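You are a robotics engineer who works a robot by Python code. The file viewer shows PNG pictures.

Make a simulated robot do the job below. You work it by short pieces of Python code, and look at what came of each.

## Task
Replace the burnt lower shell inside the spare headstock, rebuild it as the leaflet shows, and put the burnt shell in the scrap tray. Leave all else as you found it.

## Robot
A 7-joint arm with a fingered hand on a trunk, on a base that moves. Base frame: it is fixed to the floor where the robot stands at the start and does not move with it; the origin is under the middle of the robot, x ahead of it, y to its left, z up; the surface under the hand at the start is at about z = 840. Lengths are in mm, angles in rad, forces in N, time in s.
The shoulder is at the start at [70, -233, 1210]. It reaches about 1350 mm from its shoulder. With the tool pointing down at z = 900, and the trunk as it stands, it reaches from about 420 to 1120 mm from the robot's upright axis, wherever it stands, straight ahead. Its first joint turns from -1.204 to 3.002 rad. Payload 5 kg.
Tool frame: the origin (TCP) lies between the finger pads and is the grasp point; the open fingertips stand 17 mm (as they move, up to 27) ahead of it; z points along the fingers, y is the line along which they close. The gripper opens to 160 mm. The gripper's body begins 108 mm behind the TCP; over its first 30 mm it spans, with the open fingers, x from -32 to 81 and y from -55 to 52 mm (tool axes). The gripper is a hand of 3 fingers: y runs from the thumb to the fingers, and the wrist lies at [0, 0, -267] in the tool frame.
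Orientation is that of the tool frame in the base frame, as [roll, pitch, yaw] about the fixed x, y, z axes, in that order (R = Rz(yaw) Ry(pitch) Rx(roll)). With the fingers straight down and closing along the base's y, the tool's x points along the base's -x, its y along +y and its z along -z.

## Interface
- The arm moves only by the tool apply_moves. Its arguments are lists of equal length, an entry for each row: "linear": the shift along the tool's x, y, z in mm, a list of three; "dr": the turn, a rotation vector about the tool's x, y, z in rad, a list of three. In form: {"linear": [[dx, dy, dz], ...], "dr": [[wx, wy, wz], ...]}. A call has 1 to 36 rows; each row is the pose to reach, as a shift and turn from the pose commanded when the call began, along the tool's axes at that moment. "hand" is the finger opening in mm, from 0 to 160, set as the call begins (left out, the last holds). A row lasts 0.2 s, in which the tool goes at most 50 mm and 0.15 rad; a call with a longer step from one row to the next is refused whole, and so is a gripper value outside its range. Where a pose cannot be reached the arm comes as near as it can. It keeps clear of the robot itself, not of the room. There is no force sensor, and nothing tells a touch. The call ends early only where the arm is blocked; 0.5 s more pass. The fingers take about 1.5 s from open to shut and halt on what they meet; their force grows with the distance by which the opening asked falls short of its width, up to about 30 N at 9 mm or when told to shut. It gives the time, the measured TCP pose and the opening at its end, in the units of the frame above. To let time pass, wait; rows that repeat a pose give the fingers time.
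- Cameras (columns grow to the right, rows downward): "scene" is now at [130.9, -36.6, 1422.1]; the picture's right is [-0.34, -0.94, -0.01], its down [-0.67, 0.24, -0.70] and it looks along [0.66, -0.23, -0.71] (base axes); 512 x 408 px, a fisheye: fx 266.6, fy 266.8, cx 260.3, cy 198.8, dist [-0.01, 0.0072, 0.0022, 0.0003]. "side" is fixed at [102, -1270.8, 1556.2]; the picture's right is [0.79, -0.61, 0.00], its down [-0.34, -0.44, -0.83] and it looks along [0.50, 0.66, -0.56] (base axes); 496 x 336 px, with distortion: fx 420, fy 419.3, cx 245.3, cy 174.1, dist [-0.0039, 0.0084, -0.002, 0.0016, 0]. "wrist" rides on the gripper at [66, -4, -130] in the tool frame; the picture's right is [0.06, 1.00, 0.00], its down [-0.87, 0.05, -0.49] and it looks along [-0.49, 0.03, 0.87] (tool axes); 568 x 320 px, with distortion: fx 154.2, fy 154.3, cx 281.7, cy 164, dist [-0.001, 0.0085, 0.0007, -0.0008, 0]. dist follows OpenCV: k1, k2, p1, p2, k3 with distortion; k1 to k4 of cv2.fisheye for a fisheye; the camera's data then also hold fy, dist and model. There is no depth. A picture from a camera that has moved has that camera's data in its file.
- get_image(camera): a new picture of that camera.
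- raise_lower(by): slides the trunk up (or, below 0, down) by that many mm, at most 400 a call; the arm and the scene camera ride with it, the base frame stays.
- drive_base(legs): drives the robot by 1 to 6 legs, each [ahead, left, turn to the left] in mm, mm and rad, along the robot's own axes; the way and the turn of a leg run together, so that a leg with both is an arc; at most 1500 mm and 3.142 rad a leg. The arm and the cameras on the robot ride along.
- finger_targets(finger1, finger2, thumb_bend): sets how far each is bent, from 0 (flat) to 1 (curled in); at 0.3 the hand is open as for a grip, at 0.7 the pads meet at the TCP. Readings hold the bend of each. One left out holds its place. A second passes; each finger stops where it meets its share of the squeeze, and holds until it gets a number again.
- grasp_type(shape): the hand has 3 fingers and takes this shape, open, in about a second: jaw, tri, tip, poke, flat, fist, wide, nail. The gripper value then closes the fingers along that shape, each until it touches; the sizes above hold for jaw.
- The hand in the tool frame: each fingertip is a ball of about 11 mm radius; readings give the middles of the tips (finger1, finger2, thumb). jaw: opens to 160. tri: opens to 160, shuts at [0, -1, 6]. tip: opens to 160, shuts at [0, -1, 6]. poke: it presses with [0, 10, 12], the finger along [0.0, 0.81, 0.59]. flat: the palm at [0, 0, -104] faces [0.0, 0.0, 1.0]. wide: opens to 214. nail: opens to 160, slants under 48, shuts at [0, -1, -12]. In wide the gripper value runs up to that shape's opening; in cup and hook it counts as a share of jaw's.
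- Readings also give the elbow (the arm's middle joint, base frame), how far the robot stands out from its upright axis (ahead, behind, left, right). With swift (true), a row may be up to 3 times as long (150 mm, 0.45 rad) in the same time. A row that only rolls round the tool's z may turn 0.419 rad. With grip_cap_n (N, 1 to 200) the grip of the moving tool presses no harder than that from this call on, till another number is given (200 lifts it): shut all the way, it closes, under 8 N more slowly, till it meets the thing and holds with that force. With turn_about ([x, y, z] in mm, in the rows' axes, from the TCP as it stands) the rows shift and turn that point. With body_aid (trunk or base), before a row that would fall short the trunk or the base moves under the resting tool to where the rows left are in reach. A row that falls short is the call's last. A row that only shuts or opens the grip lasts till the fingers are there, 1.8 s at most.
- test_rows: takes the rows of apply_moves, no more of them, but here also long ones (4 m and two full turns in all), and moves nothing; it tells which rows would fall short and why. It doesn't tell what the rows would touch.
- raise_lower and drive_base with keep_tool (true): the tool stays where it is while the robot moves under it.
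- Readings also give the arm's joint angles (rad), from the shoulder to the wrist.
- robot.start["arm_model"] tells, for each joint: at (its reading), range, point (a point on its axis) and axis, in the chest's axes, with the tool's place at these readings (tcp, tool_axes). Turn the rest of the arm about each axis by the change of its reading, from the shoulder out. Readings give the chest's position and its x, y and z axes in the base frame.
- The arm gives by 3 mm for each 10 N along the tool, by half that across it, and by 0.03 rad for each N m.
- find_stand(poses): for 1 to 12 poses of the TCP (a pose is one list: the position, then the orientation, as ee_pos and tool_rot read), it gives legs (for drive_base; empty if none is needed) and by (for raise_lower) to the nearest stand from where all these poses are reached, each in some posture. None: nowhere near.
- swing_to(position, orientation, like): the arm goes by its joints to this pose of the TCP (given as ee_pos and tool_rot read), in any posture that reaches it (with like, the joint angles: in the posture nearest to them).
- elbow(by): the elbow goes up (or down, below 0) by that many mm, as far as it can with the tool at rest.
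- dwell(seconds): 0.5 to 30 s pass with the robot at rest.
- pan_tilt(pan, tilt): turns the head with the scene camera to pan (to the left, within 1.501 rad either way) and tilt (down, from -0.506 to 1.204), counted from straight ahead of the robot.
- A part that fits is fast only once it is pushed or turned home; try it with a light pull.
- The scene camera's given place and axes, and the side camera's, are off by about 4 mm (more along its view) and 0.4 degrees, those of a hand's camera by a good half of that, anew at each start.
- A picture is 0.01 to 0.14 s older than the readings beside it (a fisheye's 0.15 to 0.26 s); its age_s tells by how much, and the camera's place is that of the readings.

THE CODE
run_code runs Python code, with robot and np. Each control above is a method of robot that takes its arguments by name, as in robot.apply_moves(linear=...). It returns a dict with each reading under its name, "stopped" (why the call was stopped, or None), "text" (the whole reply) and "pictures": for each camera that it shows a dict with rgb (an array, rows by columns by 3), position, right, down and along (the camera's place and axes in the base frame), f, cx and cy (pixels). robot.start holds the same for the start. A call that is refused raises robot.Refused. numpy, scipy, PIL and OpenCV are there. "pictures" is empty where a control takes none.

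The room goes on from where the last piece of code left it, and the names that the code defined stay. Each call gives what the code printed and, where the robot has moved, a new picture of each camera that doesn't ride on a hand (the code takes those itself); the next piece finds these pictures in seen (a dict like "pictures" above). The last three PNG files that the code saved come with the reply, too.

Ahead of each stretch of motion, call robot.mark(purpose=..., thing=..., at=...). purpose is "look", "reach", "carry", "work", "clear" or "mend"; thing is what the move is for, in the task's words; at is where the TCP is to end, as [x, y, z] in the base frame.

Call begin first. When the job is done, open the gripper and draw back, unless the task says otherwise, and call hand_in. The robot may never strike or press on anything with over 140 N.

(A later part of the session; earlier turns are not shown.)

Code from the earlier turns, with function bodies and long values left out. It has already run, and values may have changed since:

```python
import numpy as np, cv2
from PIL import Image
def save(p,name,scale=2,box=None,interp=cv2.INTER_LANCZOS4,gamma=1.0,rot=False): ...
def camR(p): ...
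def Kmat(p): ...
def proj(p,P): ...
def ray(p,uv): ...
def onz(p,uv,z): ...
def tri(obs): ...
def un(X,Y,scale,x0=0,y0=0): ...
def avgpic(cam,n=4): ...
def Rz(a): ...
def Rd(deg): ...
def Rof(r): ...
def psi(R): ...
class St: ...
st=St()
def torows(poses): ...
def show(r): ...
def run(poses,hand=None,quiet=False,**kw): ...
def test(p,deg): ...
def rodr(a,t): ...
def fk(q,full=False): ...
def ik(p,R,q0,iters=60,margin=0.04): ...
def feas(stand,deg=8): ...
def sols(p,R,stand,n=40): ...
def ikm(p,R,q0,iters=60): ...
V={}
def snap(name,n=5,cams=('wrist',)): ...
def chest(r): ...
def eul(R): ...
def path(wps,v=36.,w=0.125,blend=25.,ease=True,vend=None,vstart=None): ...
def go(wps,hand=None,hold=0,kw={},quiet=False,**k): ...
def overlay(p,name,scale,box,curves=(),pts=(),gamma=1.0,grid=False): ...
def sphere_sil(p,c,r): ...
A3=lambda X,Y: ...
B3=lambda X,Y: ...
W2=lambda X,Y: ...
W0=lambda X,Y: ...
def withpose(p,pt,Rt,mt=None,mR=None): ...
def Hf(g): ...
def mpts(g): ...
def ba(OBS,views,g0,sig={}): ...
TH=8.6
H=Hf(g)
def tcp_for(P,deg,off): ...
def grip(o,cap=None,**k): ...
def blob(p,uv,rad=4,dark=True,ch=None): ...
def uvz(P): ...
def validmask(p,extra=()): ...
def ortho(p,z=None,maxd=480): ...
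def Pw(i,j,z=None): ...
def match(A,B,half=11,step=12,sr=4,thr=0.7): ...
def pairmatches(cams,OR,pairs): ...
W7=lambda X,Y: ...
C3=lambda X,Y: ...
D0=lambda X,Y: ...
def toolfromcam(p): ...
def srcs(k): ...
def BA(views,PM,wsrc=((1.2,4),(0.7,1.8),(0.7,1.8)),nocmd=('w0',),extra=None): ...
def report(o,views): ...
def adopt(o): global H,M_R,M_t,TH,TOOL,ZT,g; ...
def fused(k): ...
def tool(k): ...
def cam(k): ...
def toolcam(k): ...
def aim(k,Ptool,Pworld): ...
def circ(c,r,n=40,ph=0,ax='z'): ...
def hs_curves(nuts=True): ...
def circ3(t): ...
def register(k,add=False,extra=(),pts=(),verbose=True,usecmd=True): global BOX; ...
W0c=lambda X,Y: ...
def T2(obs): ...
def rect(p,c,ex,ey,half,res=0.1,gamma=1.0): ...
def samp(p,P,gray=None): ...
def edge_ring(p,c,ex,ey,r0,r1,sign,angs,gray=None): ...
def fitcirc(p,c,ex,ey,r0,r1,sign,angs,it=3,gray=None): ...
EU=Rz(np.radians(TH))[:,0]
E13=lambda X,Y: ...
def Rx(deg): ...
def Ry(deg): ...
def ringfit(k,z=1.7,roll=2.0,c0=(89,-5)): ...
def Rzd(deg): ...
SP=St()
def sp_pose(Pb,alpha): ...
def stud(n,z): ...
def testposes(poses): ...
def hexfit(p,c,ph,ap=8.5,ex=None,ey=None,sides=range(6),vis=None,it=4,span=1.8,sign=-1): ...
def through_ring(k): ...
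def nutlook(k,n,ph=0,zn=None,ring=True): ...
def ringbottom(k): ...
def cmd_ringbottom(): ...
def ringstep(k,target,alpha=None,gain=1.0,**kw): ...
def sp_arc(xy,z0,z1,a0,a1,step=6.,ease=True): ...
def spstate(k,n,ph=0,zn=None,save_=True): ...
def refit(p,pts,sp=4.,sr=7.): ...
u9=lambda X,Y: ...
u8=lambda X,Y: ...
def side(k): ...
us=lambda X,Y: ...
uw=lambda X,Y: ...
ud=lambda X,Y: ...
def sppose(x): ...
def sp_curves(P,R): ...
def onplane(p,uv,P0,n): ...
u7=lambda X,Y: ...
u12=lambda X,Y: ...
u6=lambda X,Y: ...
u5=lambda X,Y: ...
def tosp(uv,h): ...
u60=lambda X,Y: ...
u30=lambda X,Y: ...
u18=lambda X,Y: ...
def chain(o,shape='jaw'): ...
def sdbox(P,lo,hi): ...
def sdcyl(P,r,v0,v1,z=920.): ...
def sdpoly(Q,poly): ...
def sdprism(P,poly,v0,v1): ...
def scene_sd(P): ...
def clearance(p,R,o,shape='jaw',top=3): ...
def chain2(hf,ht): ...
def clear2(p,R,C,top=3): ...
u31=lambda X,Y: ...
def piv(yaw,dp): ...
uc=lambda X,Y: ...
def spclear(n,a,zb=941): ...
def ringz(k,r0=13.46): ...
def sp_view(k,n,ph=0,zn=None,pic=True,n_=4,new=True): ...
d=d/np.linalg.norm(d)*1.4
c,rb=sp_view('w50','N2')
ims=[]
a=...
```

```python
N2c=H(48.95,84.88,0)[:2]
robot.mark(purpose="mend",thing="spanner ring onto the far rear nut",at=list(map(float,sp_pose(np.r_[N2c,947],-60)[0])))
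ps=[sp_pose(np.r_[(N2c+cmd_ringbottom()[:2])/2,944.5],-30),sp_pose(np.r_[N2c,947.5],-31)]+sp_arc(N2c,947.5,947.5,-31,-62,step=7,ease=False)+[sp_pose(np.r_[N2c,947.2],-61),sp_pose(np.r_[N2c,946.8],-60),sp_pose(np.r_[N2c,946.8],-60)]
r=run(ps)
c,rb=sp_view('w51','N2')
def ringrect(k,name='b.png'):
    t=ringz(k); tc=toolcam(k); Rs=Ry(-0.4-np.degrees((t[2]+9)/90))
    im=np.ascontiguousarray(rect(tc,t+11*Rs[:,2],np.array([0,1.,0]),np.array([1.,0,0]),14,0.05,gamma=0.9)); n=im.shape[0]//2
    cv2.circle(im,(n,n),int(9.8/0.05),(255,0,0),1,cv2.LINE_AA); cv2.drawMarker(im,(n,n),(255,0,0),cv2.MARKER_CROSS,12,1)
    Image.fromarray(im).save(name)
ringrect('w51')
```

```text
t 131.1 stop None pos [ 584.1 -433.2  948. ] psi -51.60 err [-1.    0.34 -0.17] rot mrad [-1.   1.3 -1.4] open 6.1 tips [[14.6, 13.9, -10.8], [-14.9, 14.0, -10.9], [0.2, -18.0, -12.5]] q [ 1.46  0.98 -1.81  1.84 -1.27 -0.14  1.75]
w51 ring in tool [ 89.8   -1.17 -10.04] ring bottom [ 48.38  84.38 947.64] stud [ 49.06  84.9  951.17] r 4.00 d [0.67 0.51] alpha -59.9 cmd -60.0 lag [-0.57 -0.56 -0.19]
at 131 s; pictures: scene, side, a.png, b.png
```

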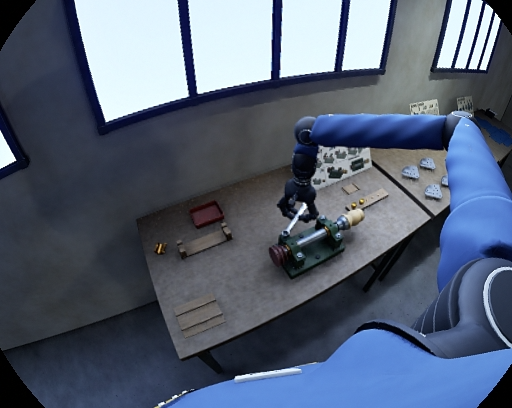

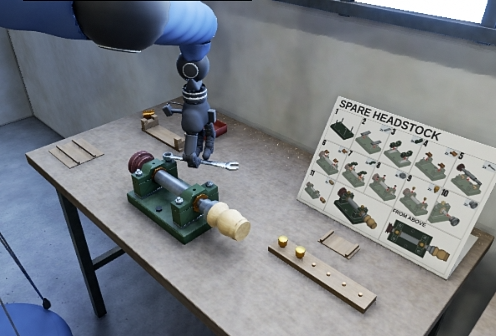

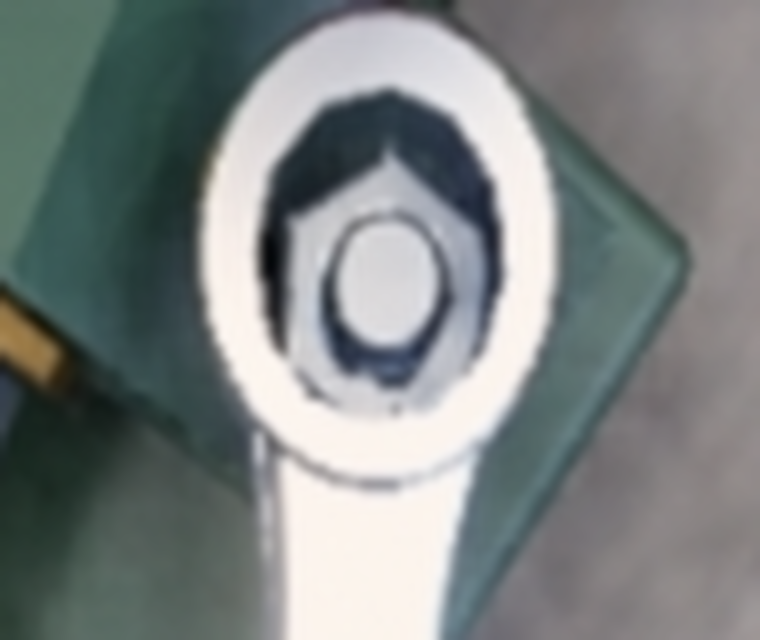

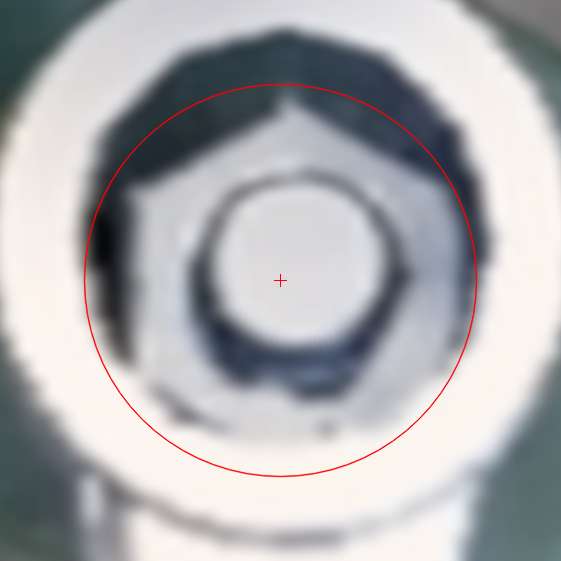

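```python
SP.top=np.array([89.8,-1.17,-10.04]); SP.R=Ry(0.26)
def rstep(c,rb,z,gain=1.0,n=2):
    d=np.r_[(c[:2]-rb[:2])*gain,z-rb[2]]; p0=st.p.copy()
    return run([(p0+d*[min(1,1.5*t),min(1,1.5*t),t],st.R) for t in np.linspace(0,1,n+1)[1:]])
robot.mark(purpose="work",thing="spanner ring onto the far rear nut",at=list(map(float,sp_pose(np.r_[N2c,942],-60)[0])))
r=rstep(c,rb,946.2,0.9)
c,rb=sp_view('w52','N2'); ringrect('w52')
```

```text
t 131.6 stop None pos [ 586.  -432.5  946.8] psi -51.60 err [0.37 0.5  0.07] rot mrad [ 0.6  2.5 -1.4] open 6.1 tips [[14.6, 13.9, -10.8], [-14.9, 14.0, -10.9], [0.2, -18.0, -12.5]] q [ 1.46  0.98 -1.81  1.84 -1.27 -0.14  1.75]
w52 ring in tool [89.8  -1.18 -9.98] ring bottom [ 48.98  85.24 946.97] stud [ 49.06  84.97 951.17] r 3.97 d [ 0.08 -0.27] alpha -60.0 cmd -60.0 lag [-0.82 -0.31  0.36]
at 132 s; pictures: scene, side, a.png, b.png
```

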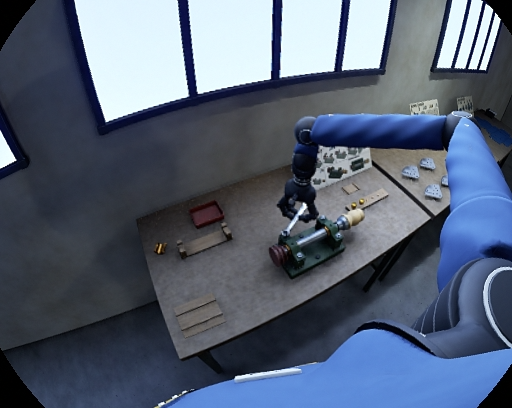

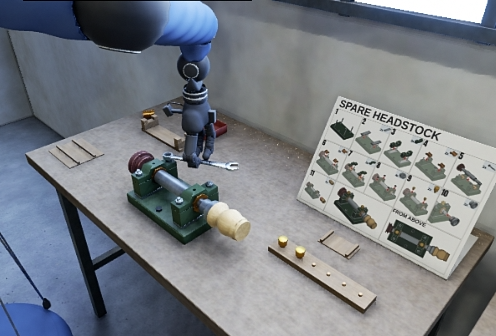

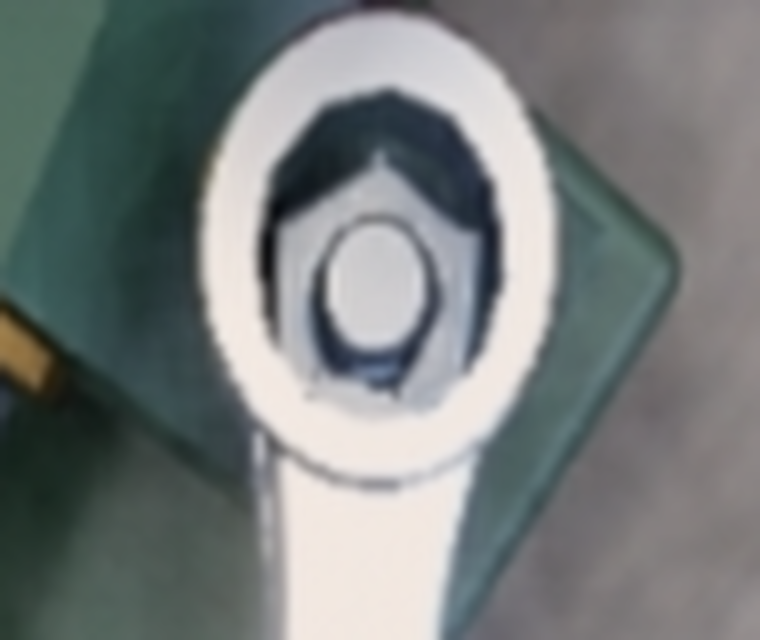

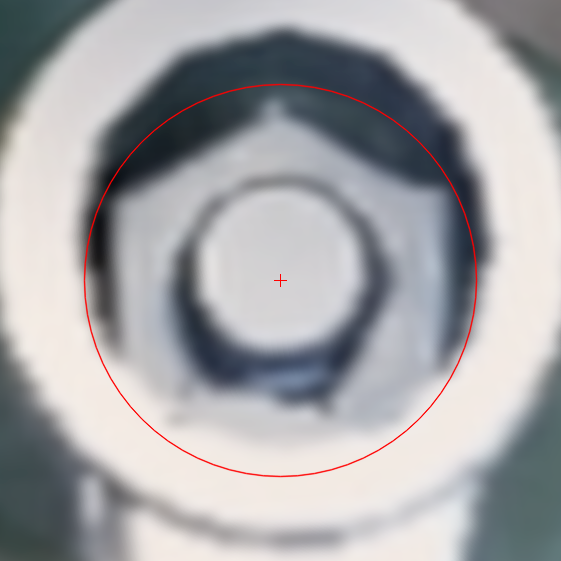

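```python
r=rstep(c,rb,942.0,0.5,n=4)
c,rb=sp_view('w53','N2'); ringrect('w53')
```

```text
t 132.7 stop None pos [ 584.4 -433.9  942.5] psi -51.60 err [-1.29 -0.78  0.75] rot mrad [ 0.6  2.5 -1.4] open 6.1 tips [[14.6, 13.9, -10.8], [-14.9, 14.0, -10.9], [0.2, -18.0, -12.5]] q [ 1.45  0.98 -1.81  1.84 -1.26 -0.14  1.74]
w53 ring in tool [ 89.8   -1.32 -10.1 ] ring bottom [ 49.28  85.36 941.9 ] stud [ 48.94  84.97 951.17] r 4.00 d [-0.35 -0.39] alpha -60.0 cmd -60.0 lag [-0.41  0.12  0.16]
at 134 s; pictures: scene, side, a.png, b.png
```

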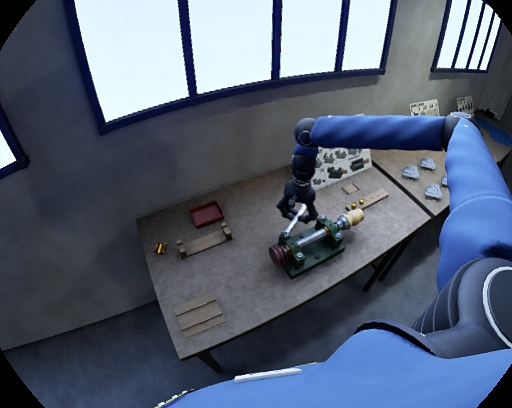

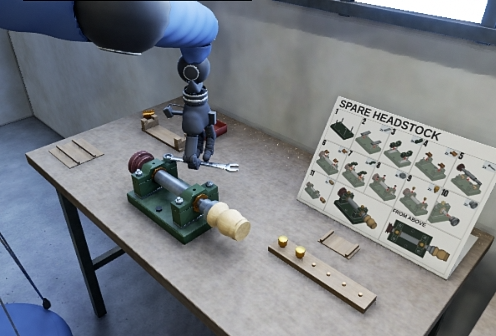

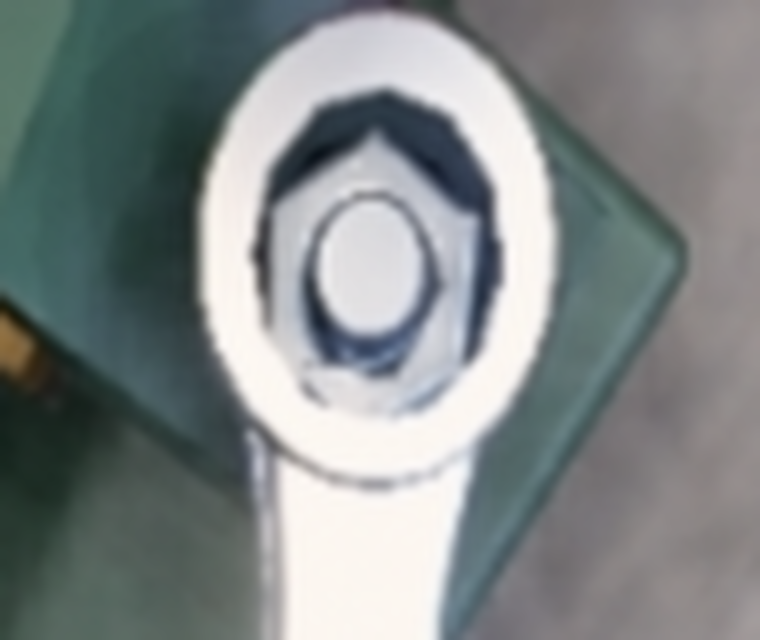

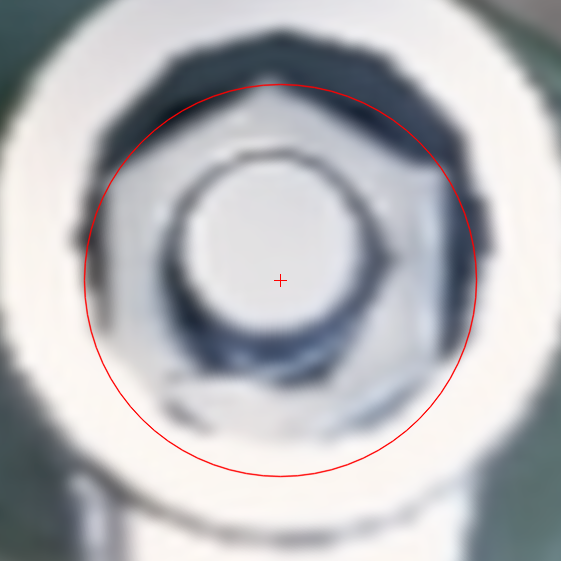

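```python
N2cmd=H(49.15,84.85,0)[:2]; zc=cmd_ringbottom()[2]; print(uvz(cmd_ringbottom()))
robot.mark(purpose="work",thing="loosen the far rear nut with the spanner",at=list(map(float,sp_pose(np.r_[N2cmd,zc],40)[0])))
r=run(sp_arc(N2cmd,zc,zc-0.3,-60,-48,step=4))
c,rb=sp_view('w54','N2'); ringrect('w54')
```

```text
[ 49.83  85.27 941.42]
t 135.6 stop None pos [ 598.4 -421.   942.6] psi -39.57 err [ 0.09 -0.7   0.11] rot mrad [ 4.   3.9 -0.8] open 6.0 tips [[14.6, 13.9, -10.8], [-14.9, 14.0, -10.9], [0.2, -18.0, -12.5]] q [ 1.49  0.94 -1.84  1.82 -1.25 -0.14  1.56]
w54 ring in tool [89.78 -1.24 -9.61] ring bottom [ 49.28  84.88 940.92] stud [ 48.95  84.74 951.17] r 4.01 d [-0.33 -0.13] alpha -48.1 cmd -48.0 lag [ 0.03  0.02 -0.2 ]
at 136 s; pictures: scene, side, a.png, b.png
```

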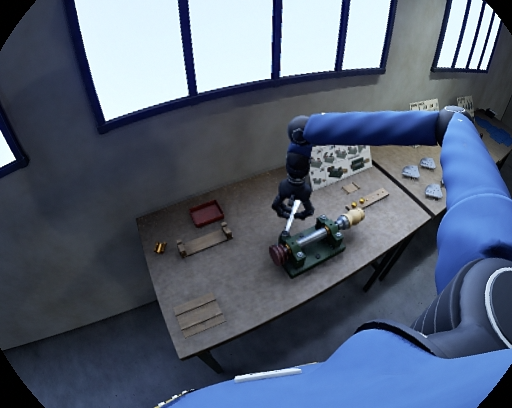

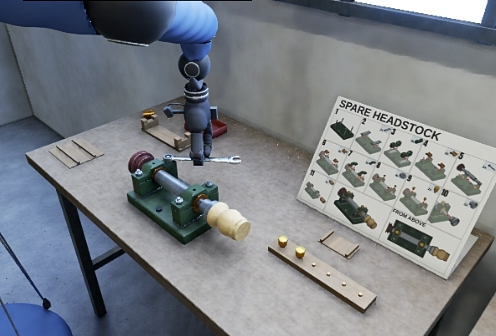

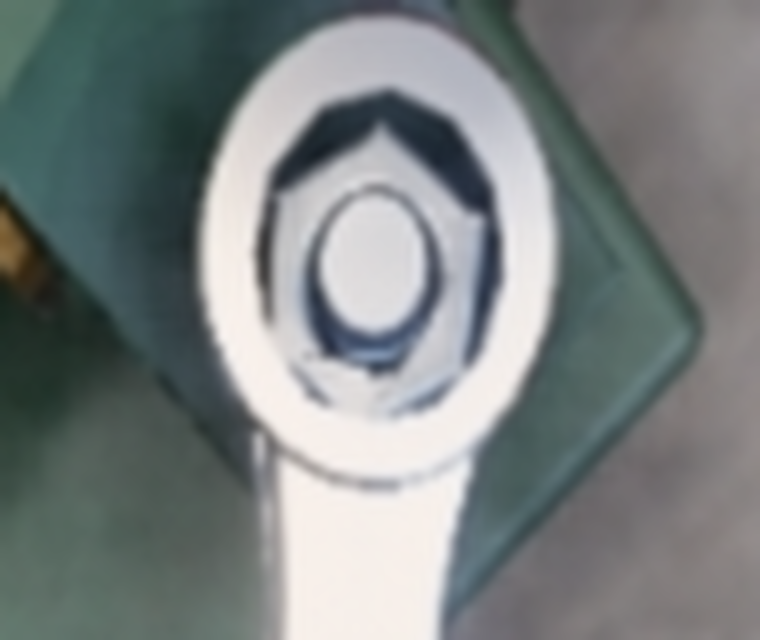

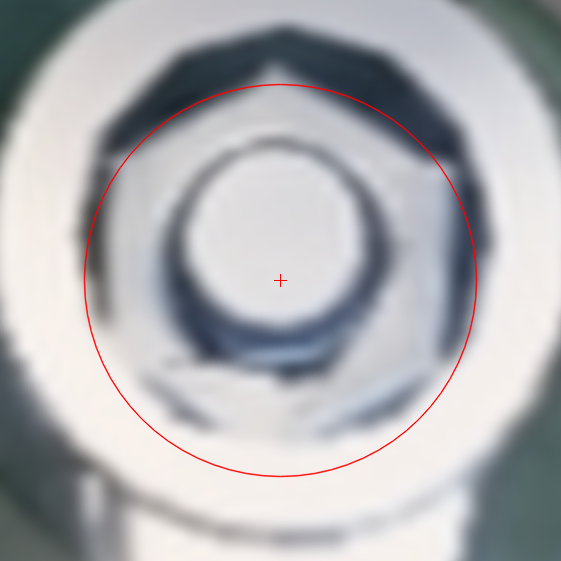

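```python
zc=cmd_ringbottom()[2]
r=run(sp_arc(N2cmd,zc,zc+1.3,-48,60.5,step=7)+[sp_pose(np.r_[N2cmd,zc+1.3],59.7)])
c,rb=sp_view('w55','N2'); ringrect('w55')
```

```text
t 140.6 stop None pos [ 559.2 -281.4  944.7] psi 68.16 err [-1.36 -1.22  0.91] rot mrad [ 4.5  2.  -0.4] open 6.0 tips [[14.6, 13.9, -10.8], [-14.3, 12.7, -10.7], [0.2, -18.0, -12.5]] q [ 1.55  0.75 -1.97  1.95 -1.19 -0.16 -0.02]
w55 ring in tool [ 89.14  -1.42 -10.74] ring bottom [ 48.38  85.6  943.22] stud [ 48.07  84.94 951.17] r 4.05 d [-0.31 -0.66] alpha 59.7 cmd 59.7 lag [-1.29  0.18  0.14]
at 141 s; pictures: scene, side, a.png, b.png
```

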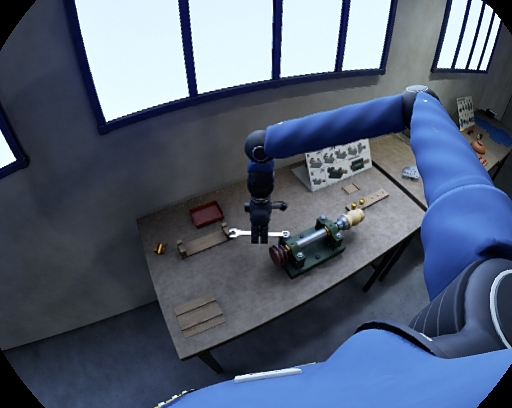

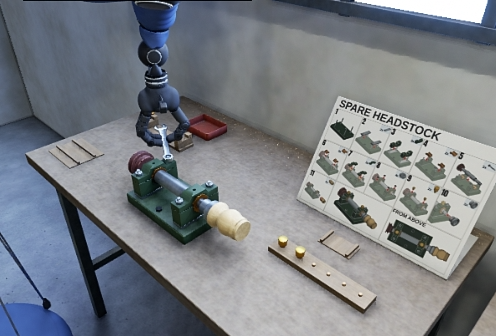

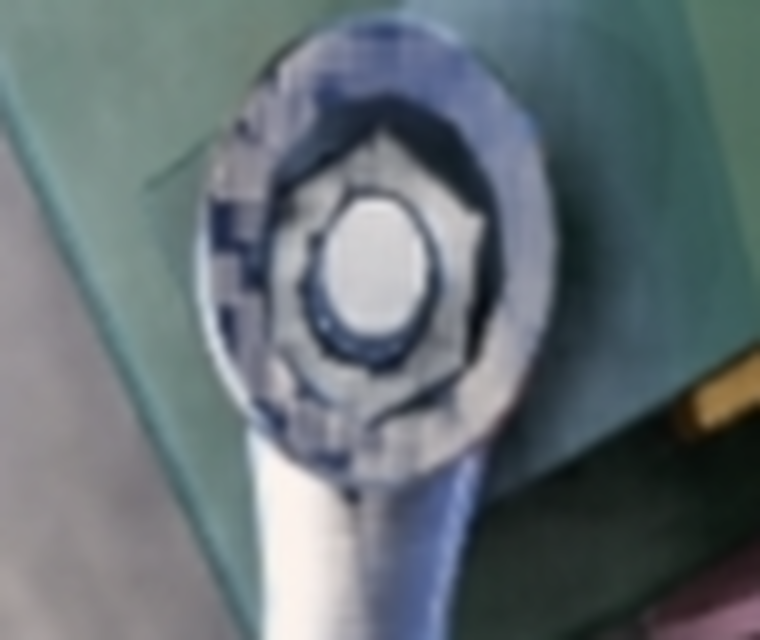

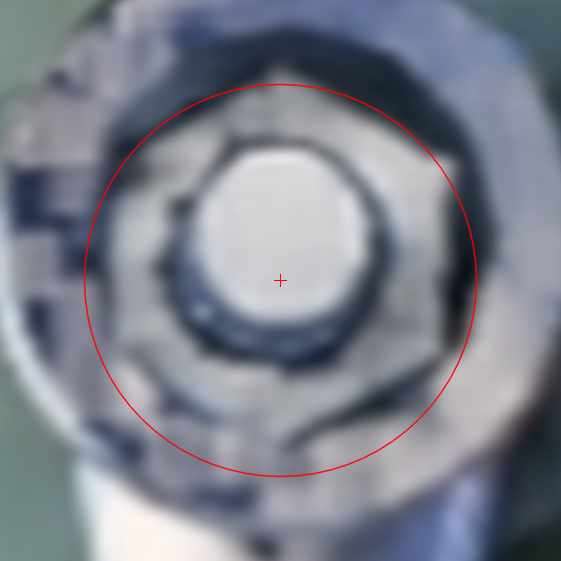

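```python
p0=st.p.copy()
robot.mark(purpose="clear",thing="spanner off the far rear nut",at=list(map(float,p0+[0,0,5])))
r=run([(p0+[0,0,z],st.R) for z in (1.2,2.8,5)])
c,rb=sp_view('w56','N2'); ringrect('w56')
a=np.hstack([cv2.resize(V[k]['rgb'][0:250,235:335],None,fx=4,fy=4,interpolation=cv2.INTER_LANCZOS4) for k in ('w52','w55','w56')])
Image.fromarray(a).save('c.png')
```

```text
t 141.6 stop None pos [ 560.4 -280.4  948.2] psi 68.05 err [-0.16 -0.22 -0.59] rot mrad [ 6.6 -0.9 -2.4] open 5.7 tips [[14.6, 13.9, -10.8], [-14.3, 12.7, -10.7], [0.2, -18.0, -12.5]] q [ 1.56  0.76 -1.96  1.96 -1.19 -0.16 -0.02]
w56 ring in tool [ 89.15  -1.14 -10.19] ring bottom [ 48.06  86.09 946.62] stud [ 47.78  85.3  951.17] r 4.04 d [-0.29 -0.79] alpha 59.6 cmd 59.7 lag [-1.3   0.4  -0.66]
at 142 s; pictures: scene, side, a.png, b.png, c.png
```

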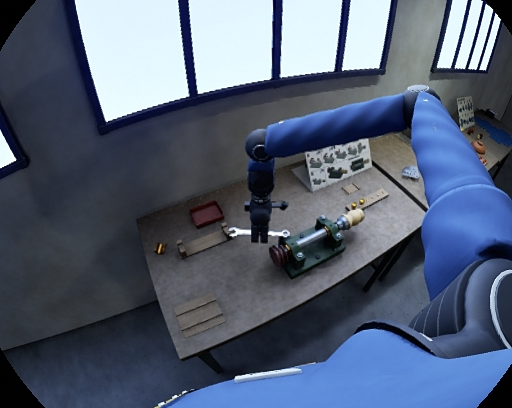

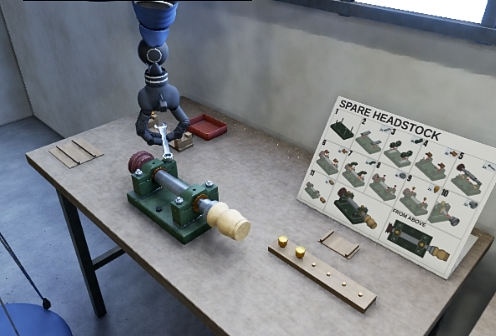

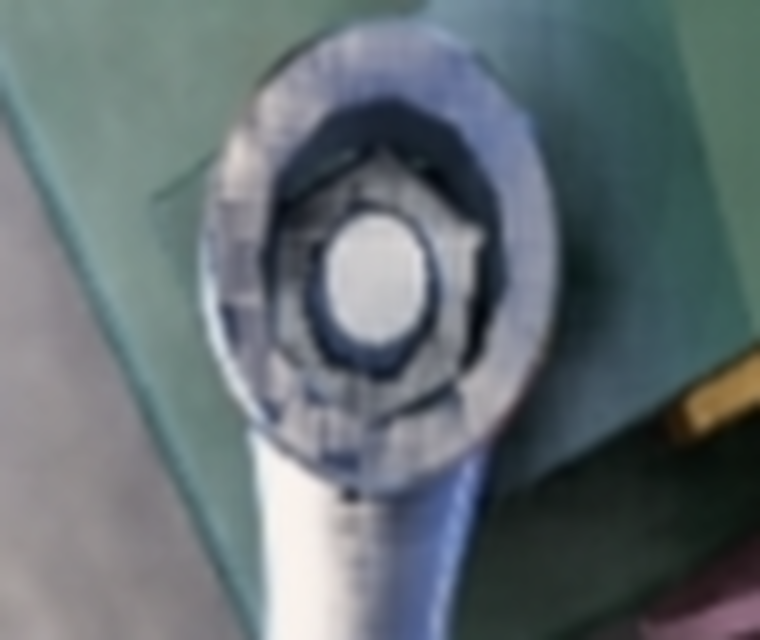

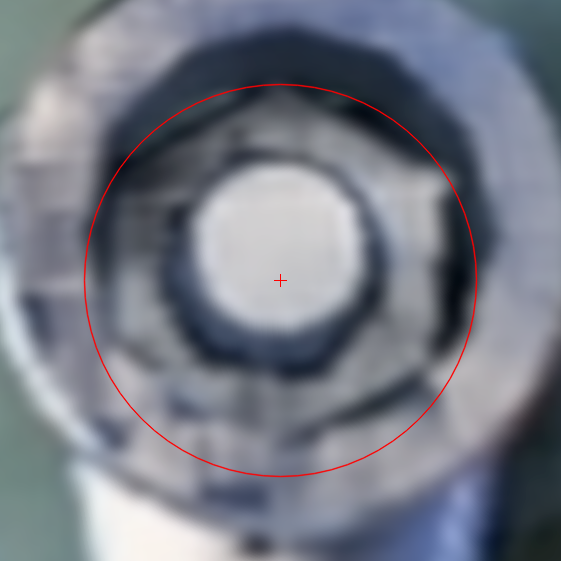

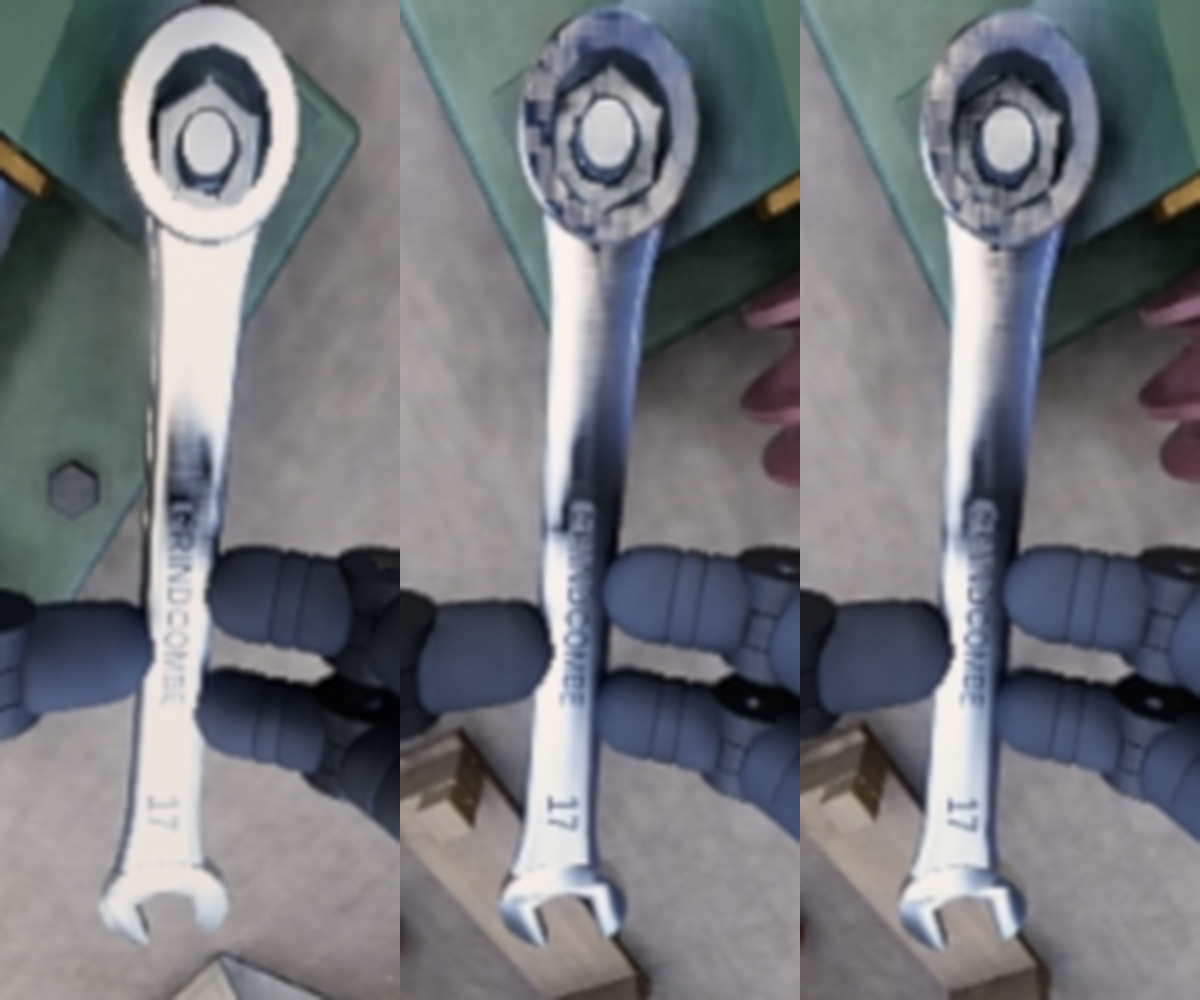

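```python
zc=cmd_ringbottom()[2]; cc=cmd_ringbottom()[:2]-0.4*EU[:2]
r=run([sp_pose(np.r_[cc,zc+dz],a) for dz,a in ((0.5,58.7),(1.5,58.9),(2.6,60.2),(4,59.5))])
c,rb=sp_view('w57','N2'); ringrect('w57')
```

```text
t 142.9 stop None pos [ 560.2 -280.4  953.4] psi 68.10 err [-0.26 -0.04  0.61] rot mrad [ 2.5 -0.4  2.1] open 5.7 tips [[14.6, 13.9, -10.8], [-14.3, 12.7, -10.7], [0.2, -18.0, -12.5]] q [ 1.58  0.76 -1.97  1.96 -1.19 -0.15 -0.01]
w57 ring in tool [ 89.4   -1.43 -10.27] ring bottom [ 48.68  86.26 951.51] stud [ 47.9   85.19 951.17] r 4.03 d [-0.78 -1.07] alpha 59.5 cmd 59.5 lag [-0.64  1.12 -0.01]
at 143 s; pictures: scene, side, a.png, b.png
```

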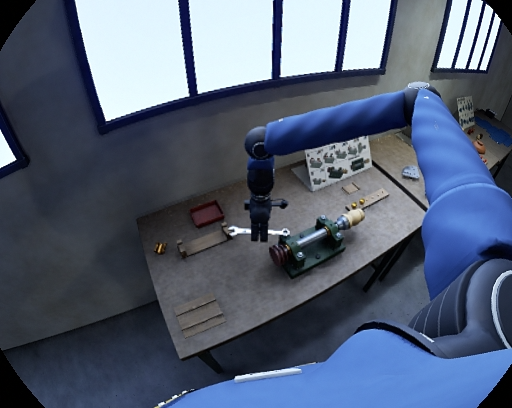

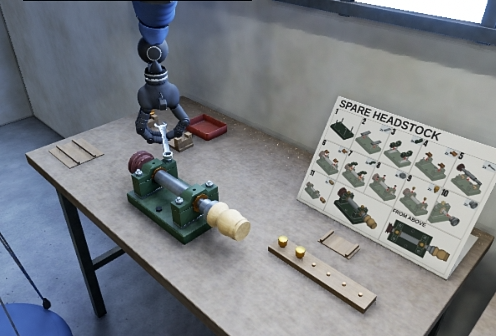

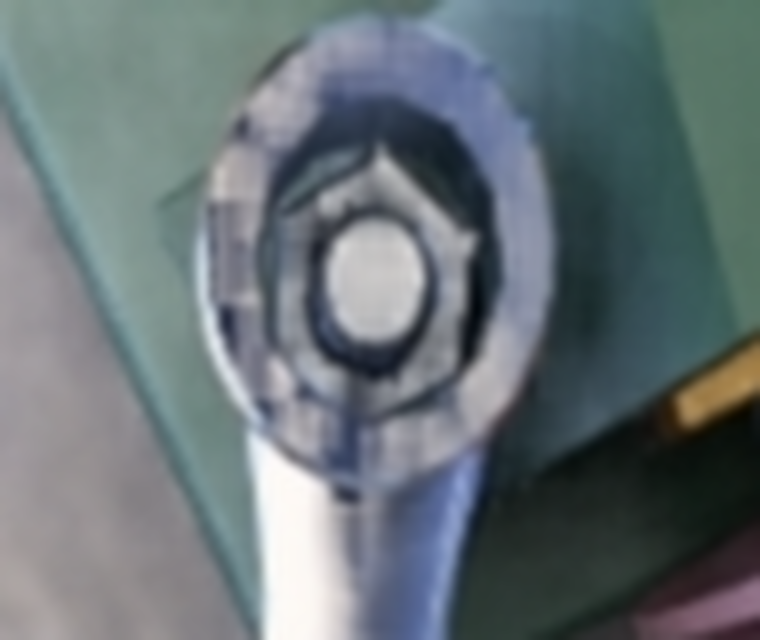

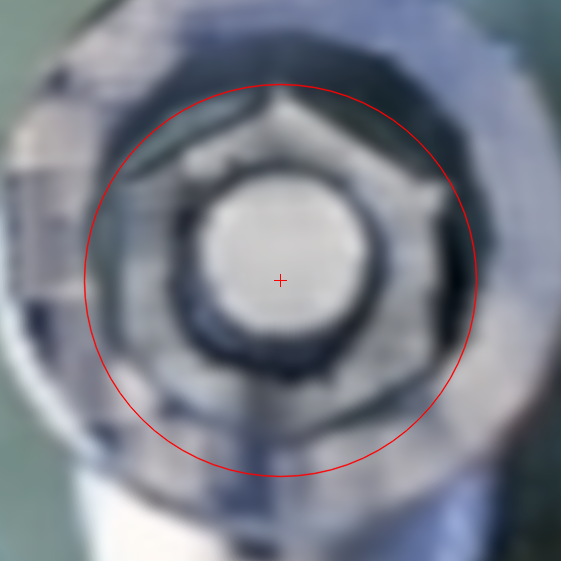

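```python
SP.top=np.array([89.85,-1.35,-9.5]); SP.R=np.eye(3)
N1c=H(-47.9,85.0,0)[:2]
ph,Rh=sp_pose(np.r_[N1c,948.5],120)
robot.mark(purpose="carry",thing="spanner to the near rear nut",at=list(map(float,ph)))
p1=st.p+[0,0,26]; p2=ph+[0,0,28]
ps=path([(p1,TH+62),(p2,TH+118),(ph,Rh)],v=30,w=0.13,blend=14)
def spcheck(ps,lim=10):
    for p,R in ps:
        S=np.array([(x,y,11 if abs(x)<14 else 8.5,0.) for x in np.arange(13,-205,-6) for y in (-13,13)]); S[:,:3]=SP.top+S[:,:3]@SP.R.T
        c_=min(clearance(p,R,10,'nail',1)[0],clear2(p,R,S,1)[0])
        if c_[0]<lim: print(uvz(p),c_)
spcheck(ps)
print(len(ps),testposes(ps+sp_arc(N1c,948,948,120,200,step=8)))
r=run(ps)
c,rb=sp_view('w58','N1'); ringrect('w58')
```

```text
[-93.99 162.14 955.3 ] (9.7, 'cap1', [103.0, -14.0, 2.0])
[-93.99 162.14 950.  ] (6.5, 'cap1', [103.0, -14.0, 2.0])
12 every row is in reach
fingertips at the last pose, as now bent (base frame): [[374.0, -427.0, 961.0], [347.0, -441.0, 961.0], [345.0, -406.0, 962.0]]
t 145.6 stop None pos [ 373.8 -309.5  952.1] psi 128.38 err [-1.48 -0.81  2.1 ] rot mrad [-0.2  1.9 -1.8] open 5.7 tips [[15.5, 13.2, -10.5], [-14.3, 12.7, -10.7], [0.2, -18.0, -12.5]] q [ 1.58  0.89 -2.09  2.35 -1.19 -0.35 -0.85]
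w58 ring in tool [89.88 -1.39 -8.3 ] ring bottom [-50.11  84.92 948.93] stud [-47.92  85.33 951.17] r 4.08 d [2.19 0.42] alpha 119.8 cmd 120.0 lag [-1.9  -0.36  1.76]
at 146 s; pictures: scene, side, a.png, b.png
```

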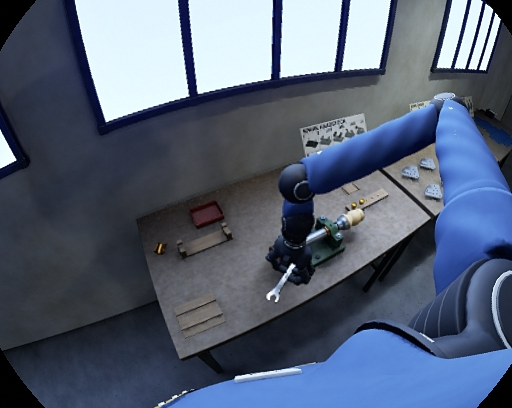

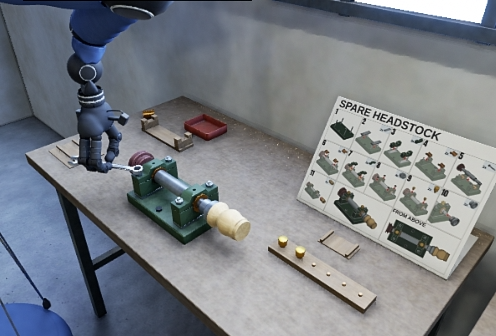

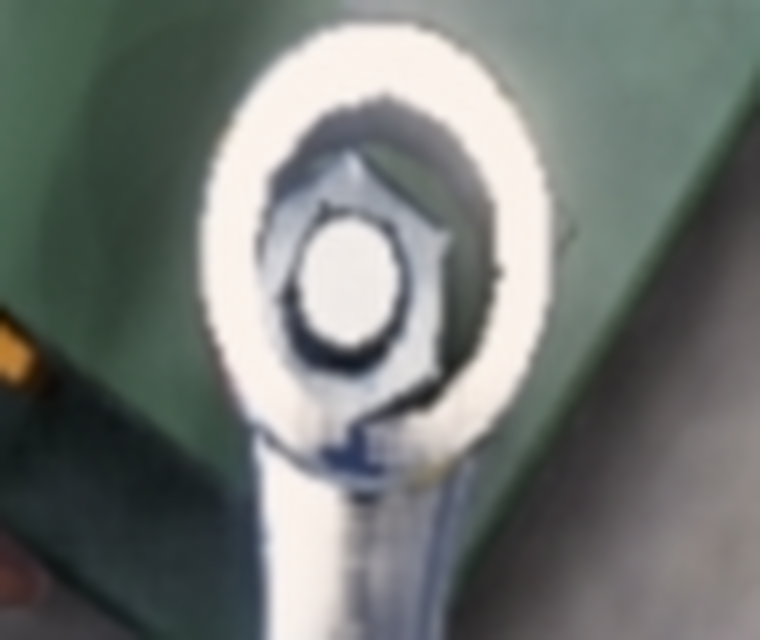

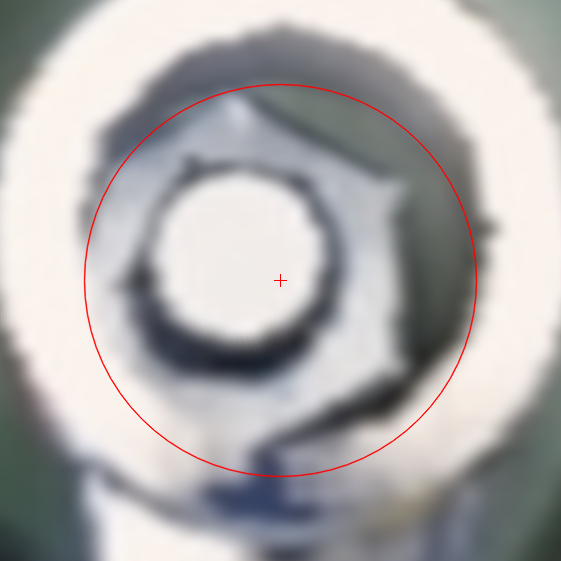

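```python
c,rb=sp_view('w58b','N1')
SP.top=np.array([89.9,-1.4,-8.4]); SP.R=Ry(-0.7)
robot.mark(purpose="work",thing="spanner ring onto the near rear nut",at=list(map(float,sp_pose(np.r_[N1c,942],120)[0])))
r=rstep(c,rb,947.3,0.8,n=3)
c,rb=sp_view('w59','N1'); ringrect('w59')
```

```text
w58b ring in tool [89.88 -1.39 -8.32] ring bottom [-50.17  84.83 948.78] stud [-47.99  85.27 951.17] r 4.08 d [2.18 0.44] alpha 119.8 cmd 120.0 lag [-1.92 -0.43  1.6 ]
t 146.5 stop None pos [ 376.6 -308.2  950.4] psi 128.38 err [-0.35 -0.11  1.88] rot mrad [ 1.2  0.2 -1.8] open 5.7 tips [[15.5, 13.2, -10.5], [-14.3, 12.7, -10.7], [0.2, -18.0, -12.5]] q [ 1.58  0.89 -2.09  2.34 -1.19 -0.35 -0.86]
w59 ring in tool [89.84 -1.38 -8.45] ring bottom [-48.38  85.82 947.01] stud [-48.05  85.2  951.17] r 4.04 d [ 0.33 -0.62] alpha 119.7 cmd 120.0 lag [-1.85  0.27  1.13]
at 147 s; pictures: scene, side, a.png, b.png
```

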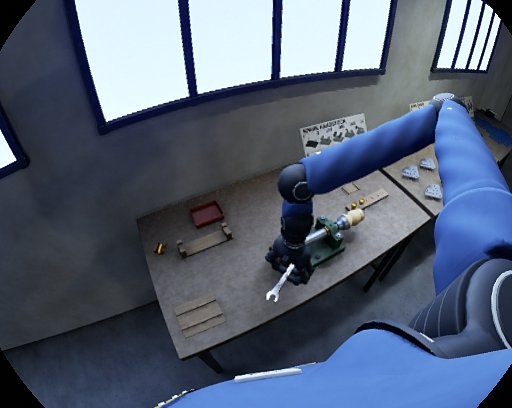

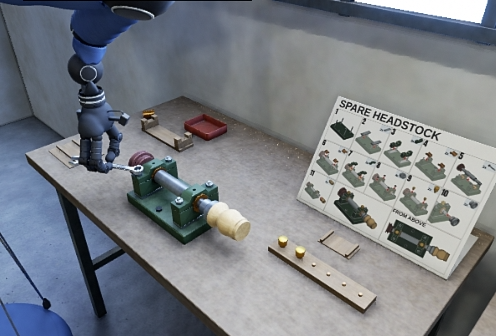

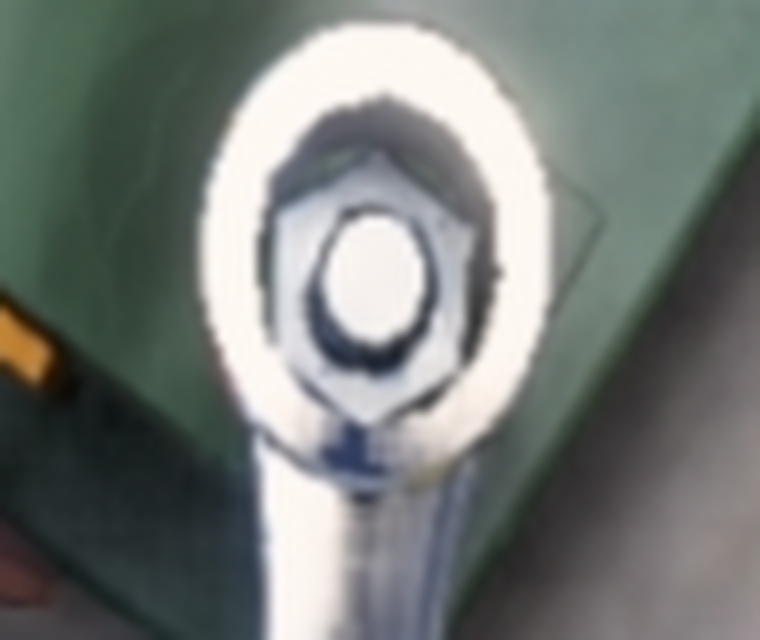

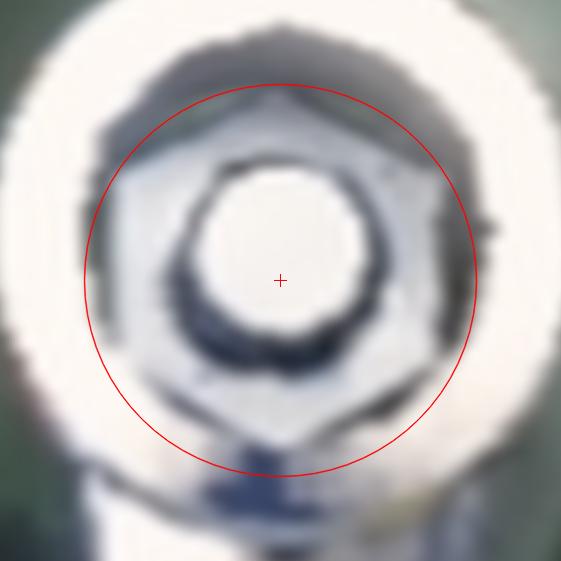

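```python
def rdown(c,rb,z,gain=0.8):
    d=np.r_[(c[:2]-rb[:2])*gain,0]; p0=st.p.copy(); dz=z-rb[2]
    return run([(p0+d+[0,0,dz*t],st.R) for t in (0.03,0.2,0.5,0.8,1)])
r=rdown(c,rb,942.3)
c,rb=sp_view('w60','N1'); ringrect('w60')
```

```text
t 147.9 stop None pos [ 376.2 -309.9  946. ] psi 128.15 err [-1.08 -1.36  2.19] rot mrad [-4.1 -1.2 -5.8] open 5.9 tips [[14.9, 13.8, -11.1], [-14.3, 12.7, -10.7], [0.2, -18.0, -12.5]] q [ 1.57  0.88 -2.09  2.33 -1.19 -0.36 -0.85]
w60 ring in tool [ 89.81  -1.31 -10.36] ring bottom [-47.84  84.86 945.86] stud [-47.77  85.13 951.17] r 4.06 d [0.07 0.28] alpha 119.6 cmd 120.0 lag [-1.48  0.14  2.3 ]
at 148 s; pictures: scene, side, a.png, b.png
```

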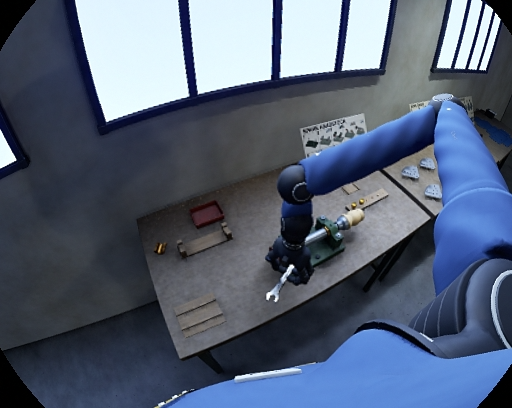

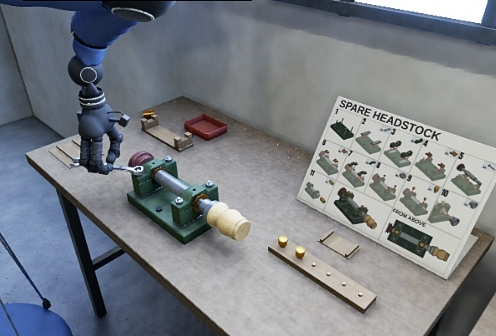

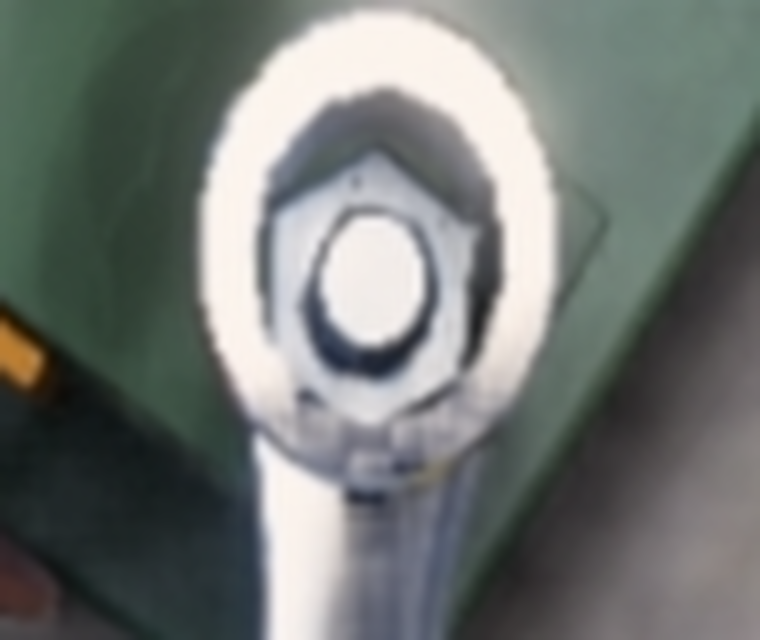

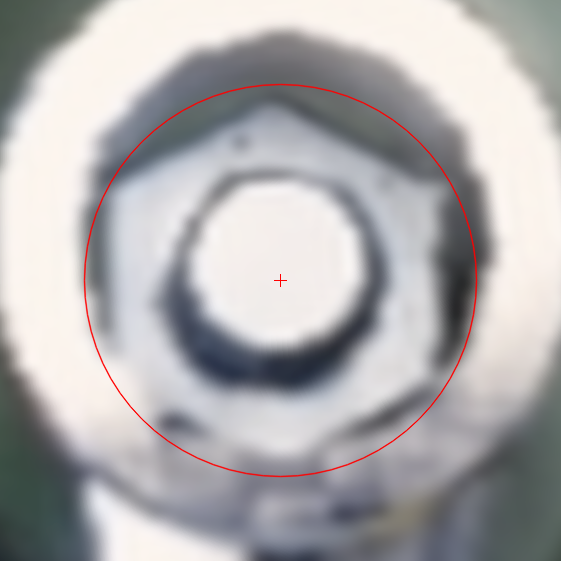

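```python
def rwiggle(a0,d=(0,0),amp=2.2,rad=0.7,dz=0):
    cb=cmd_ringbottom(); cc=cb[:2]+np.asarray(d)
    ps=[]
    for i,(s,t) in enumerate(zip((1,1,-1,-1,1,0,0),(0,72,144,216,288,None,None))):
        o=np.zeros(2) if t is None else rad*np.array([np.cos(np.radians(t)),np.sin(np.radians(t))])
        ps.append(sp_pose(np.r_[cc+o,cb[2]+dz*min(1,(i+1)/5)],a0+s*amp))
    return run(ps)
print(uvz(cmd_ringbottom()))
r=rwiggle(120,(c[:2]-rb[:2]))
c,rb=sp_view('w61','N1'); ringrect('w61')
```

```text
[-45.89  84.95 941.21]
t 149.3 stop None pos [ 376.3 -308.9  943. ] psi 128.60 err [-0.99 -0.66  0.29] rot mrad [0.9 4.  2.2] open 5.8 tips [[14.9, 13.8, -11.1], [-14.3, 12.7, -10.7], [0.2, -18.0, -12.5]] q [ 1.56  0.88 -2.09  2.33 -1.19 -0.37 -0.86]
w61 ring in tool [89.87 -1.01 -9.01] ring bottom [-47.98  84.88 942.06] stud [-47.87  84.87 951.17] r 4.05 d [ 0.12 -0.02] alpha 120.3 cmd 120.0 lag [-2.1  -0.66  0.54]
at 149 s; pictures: scene, side, a.png, b.png
```

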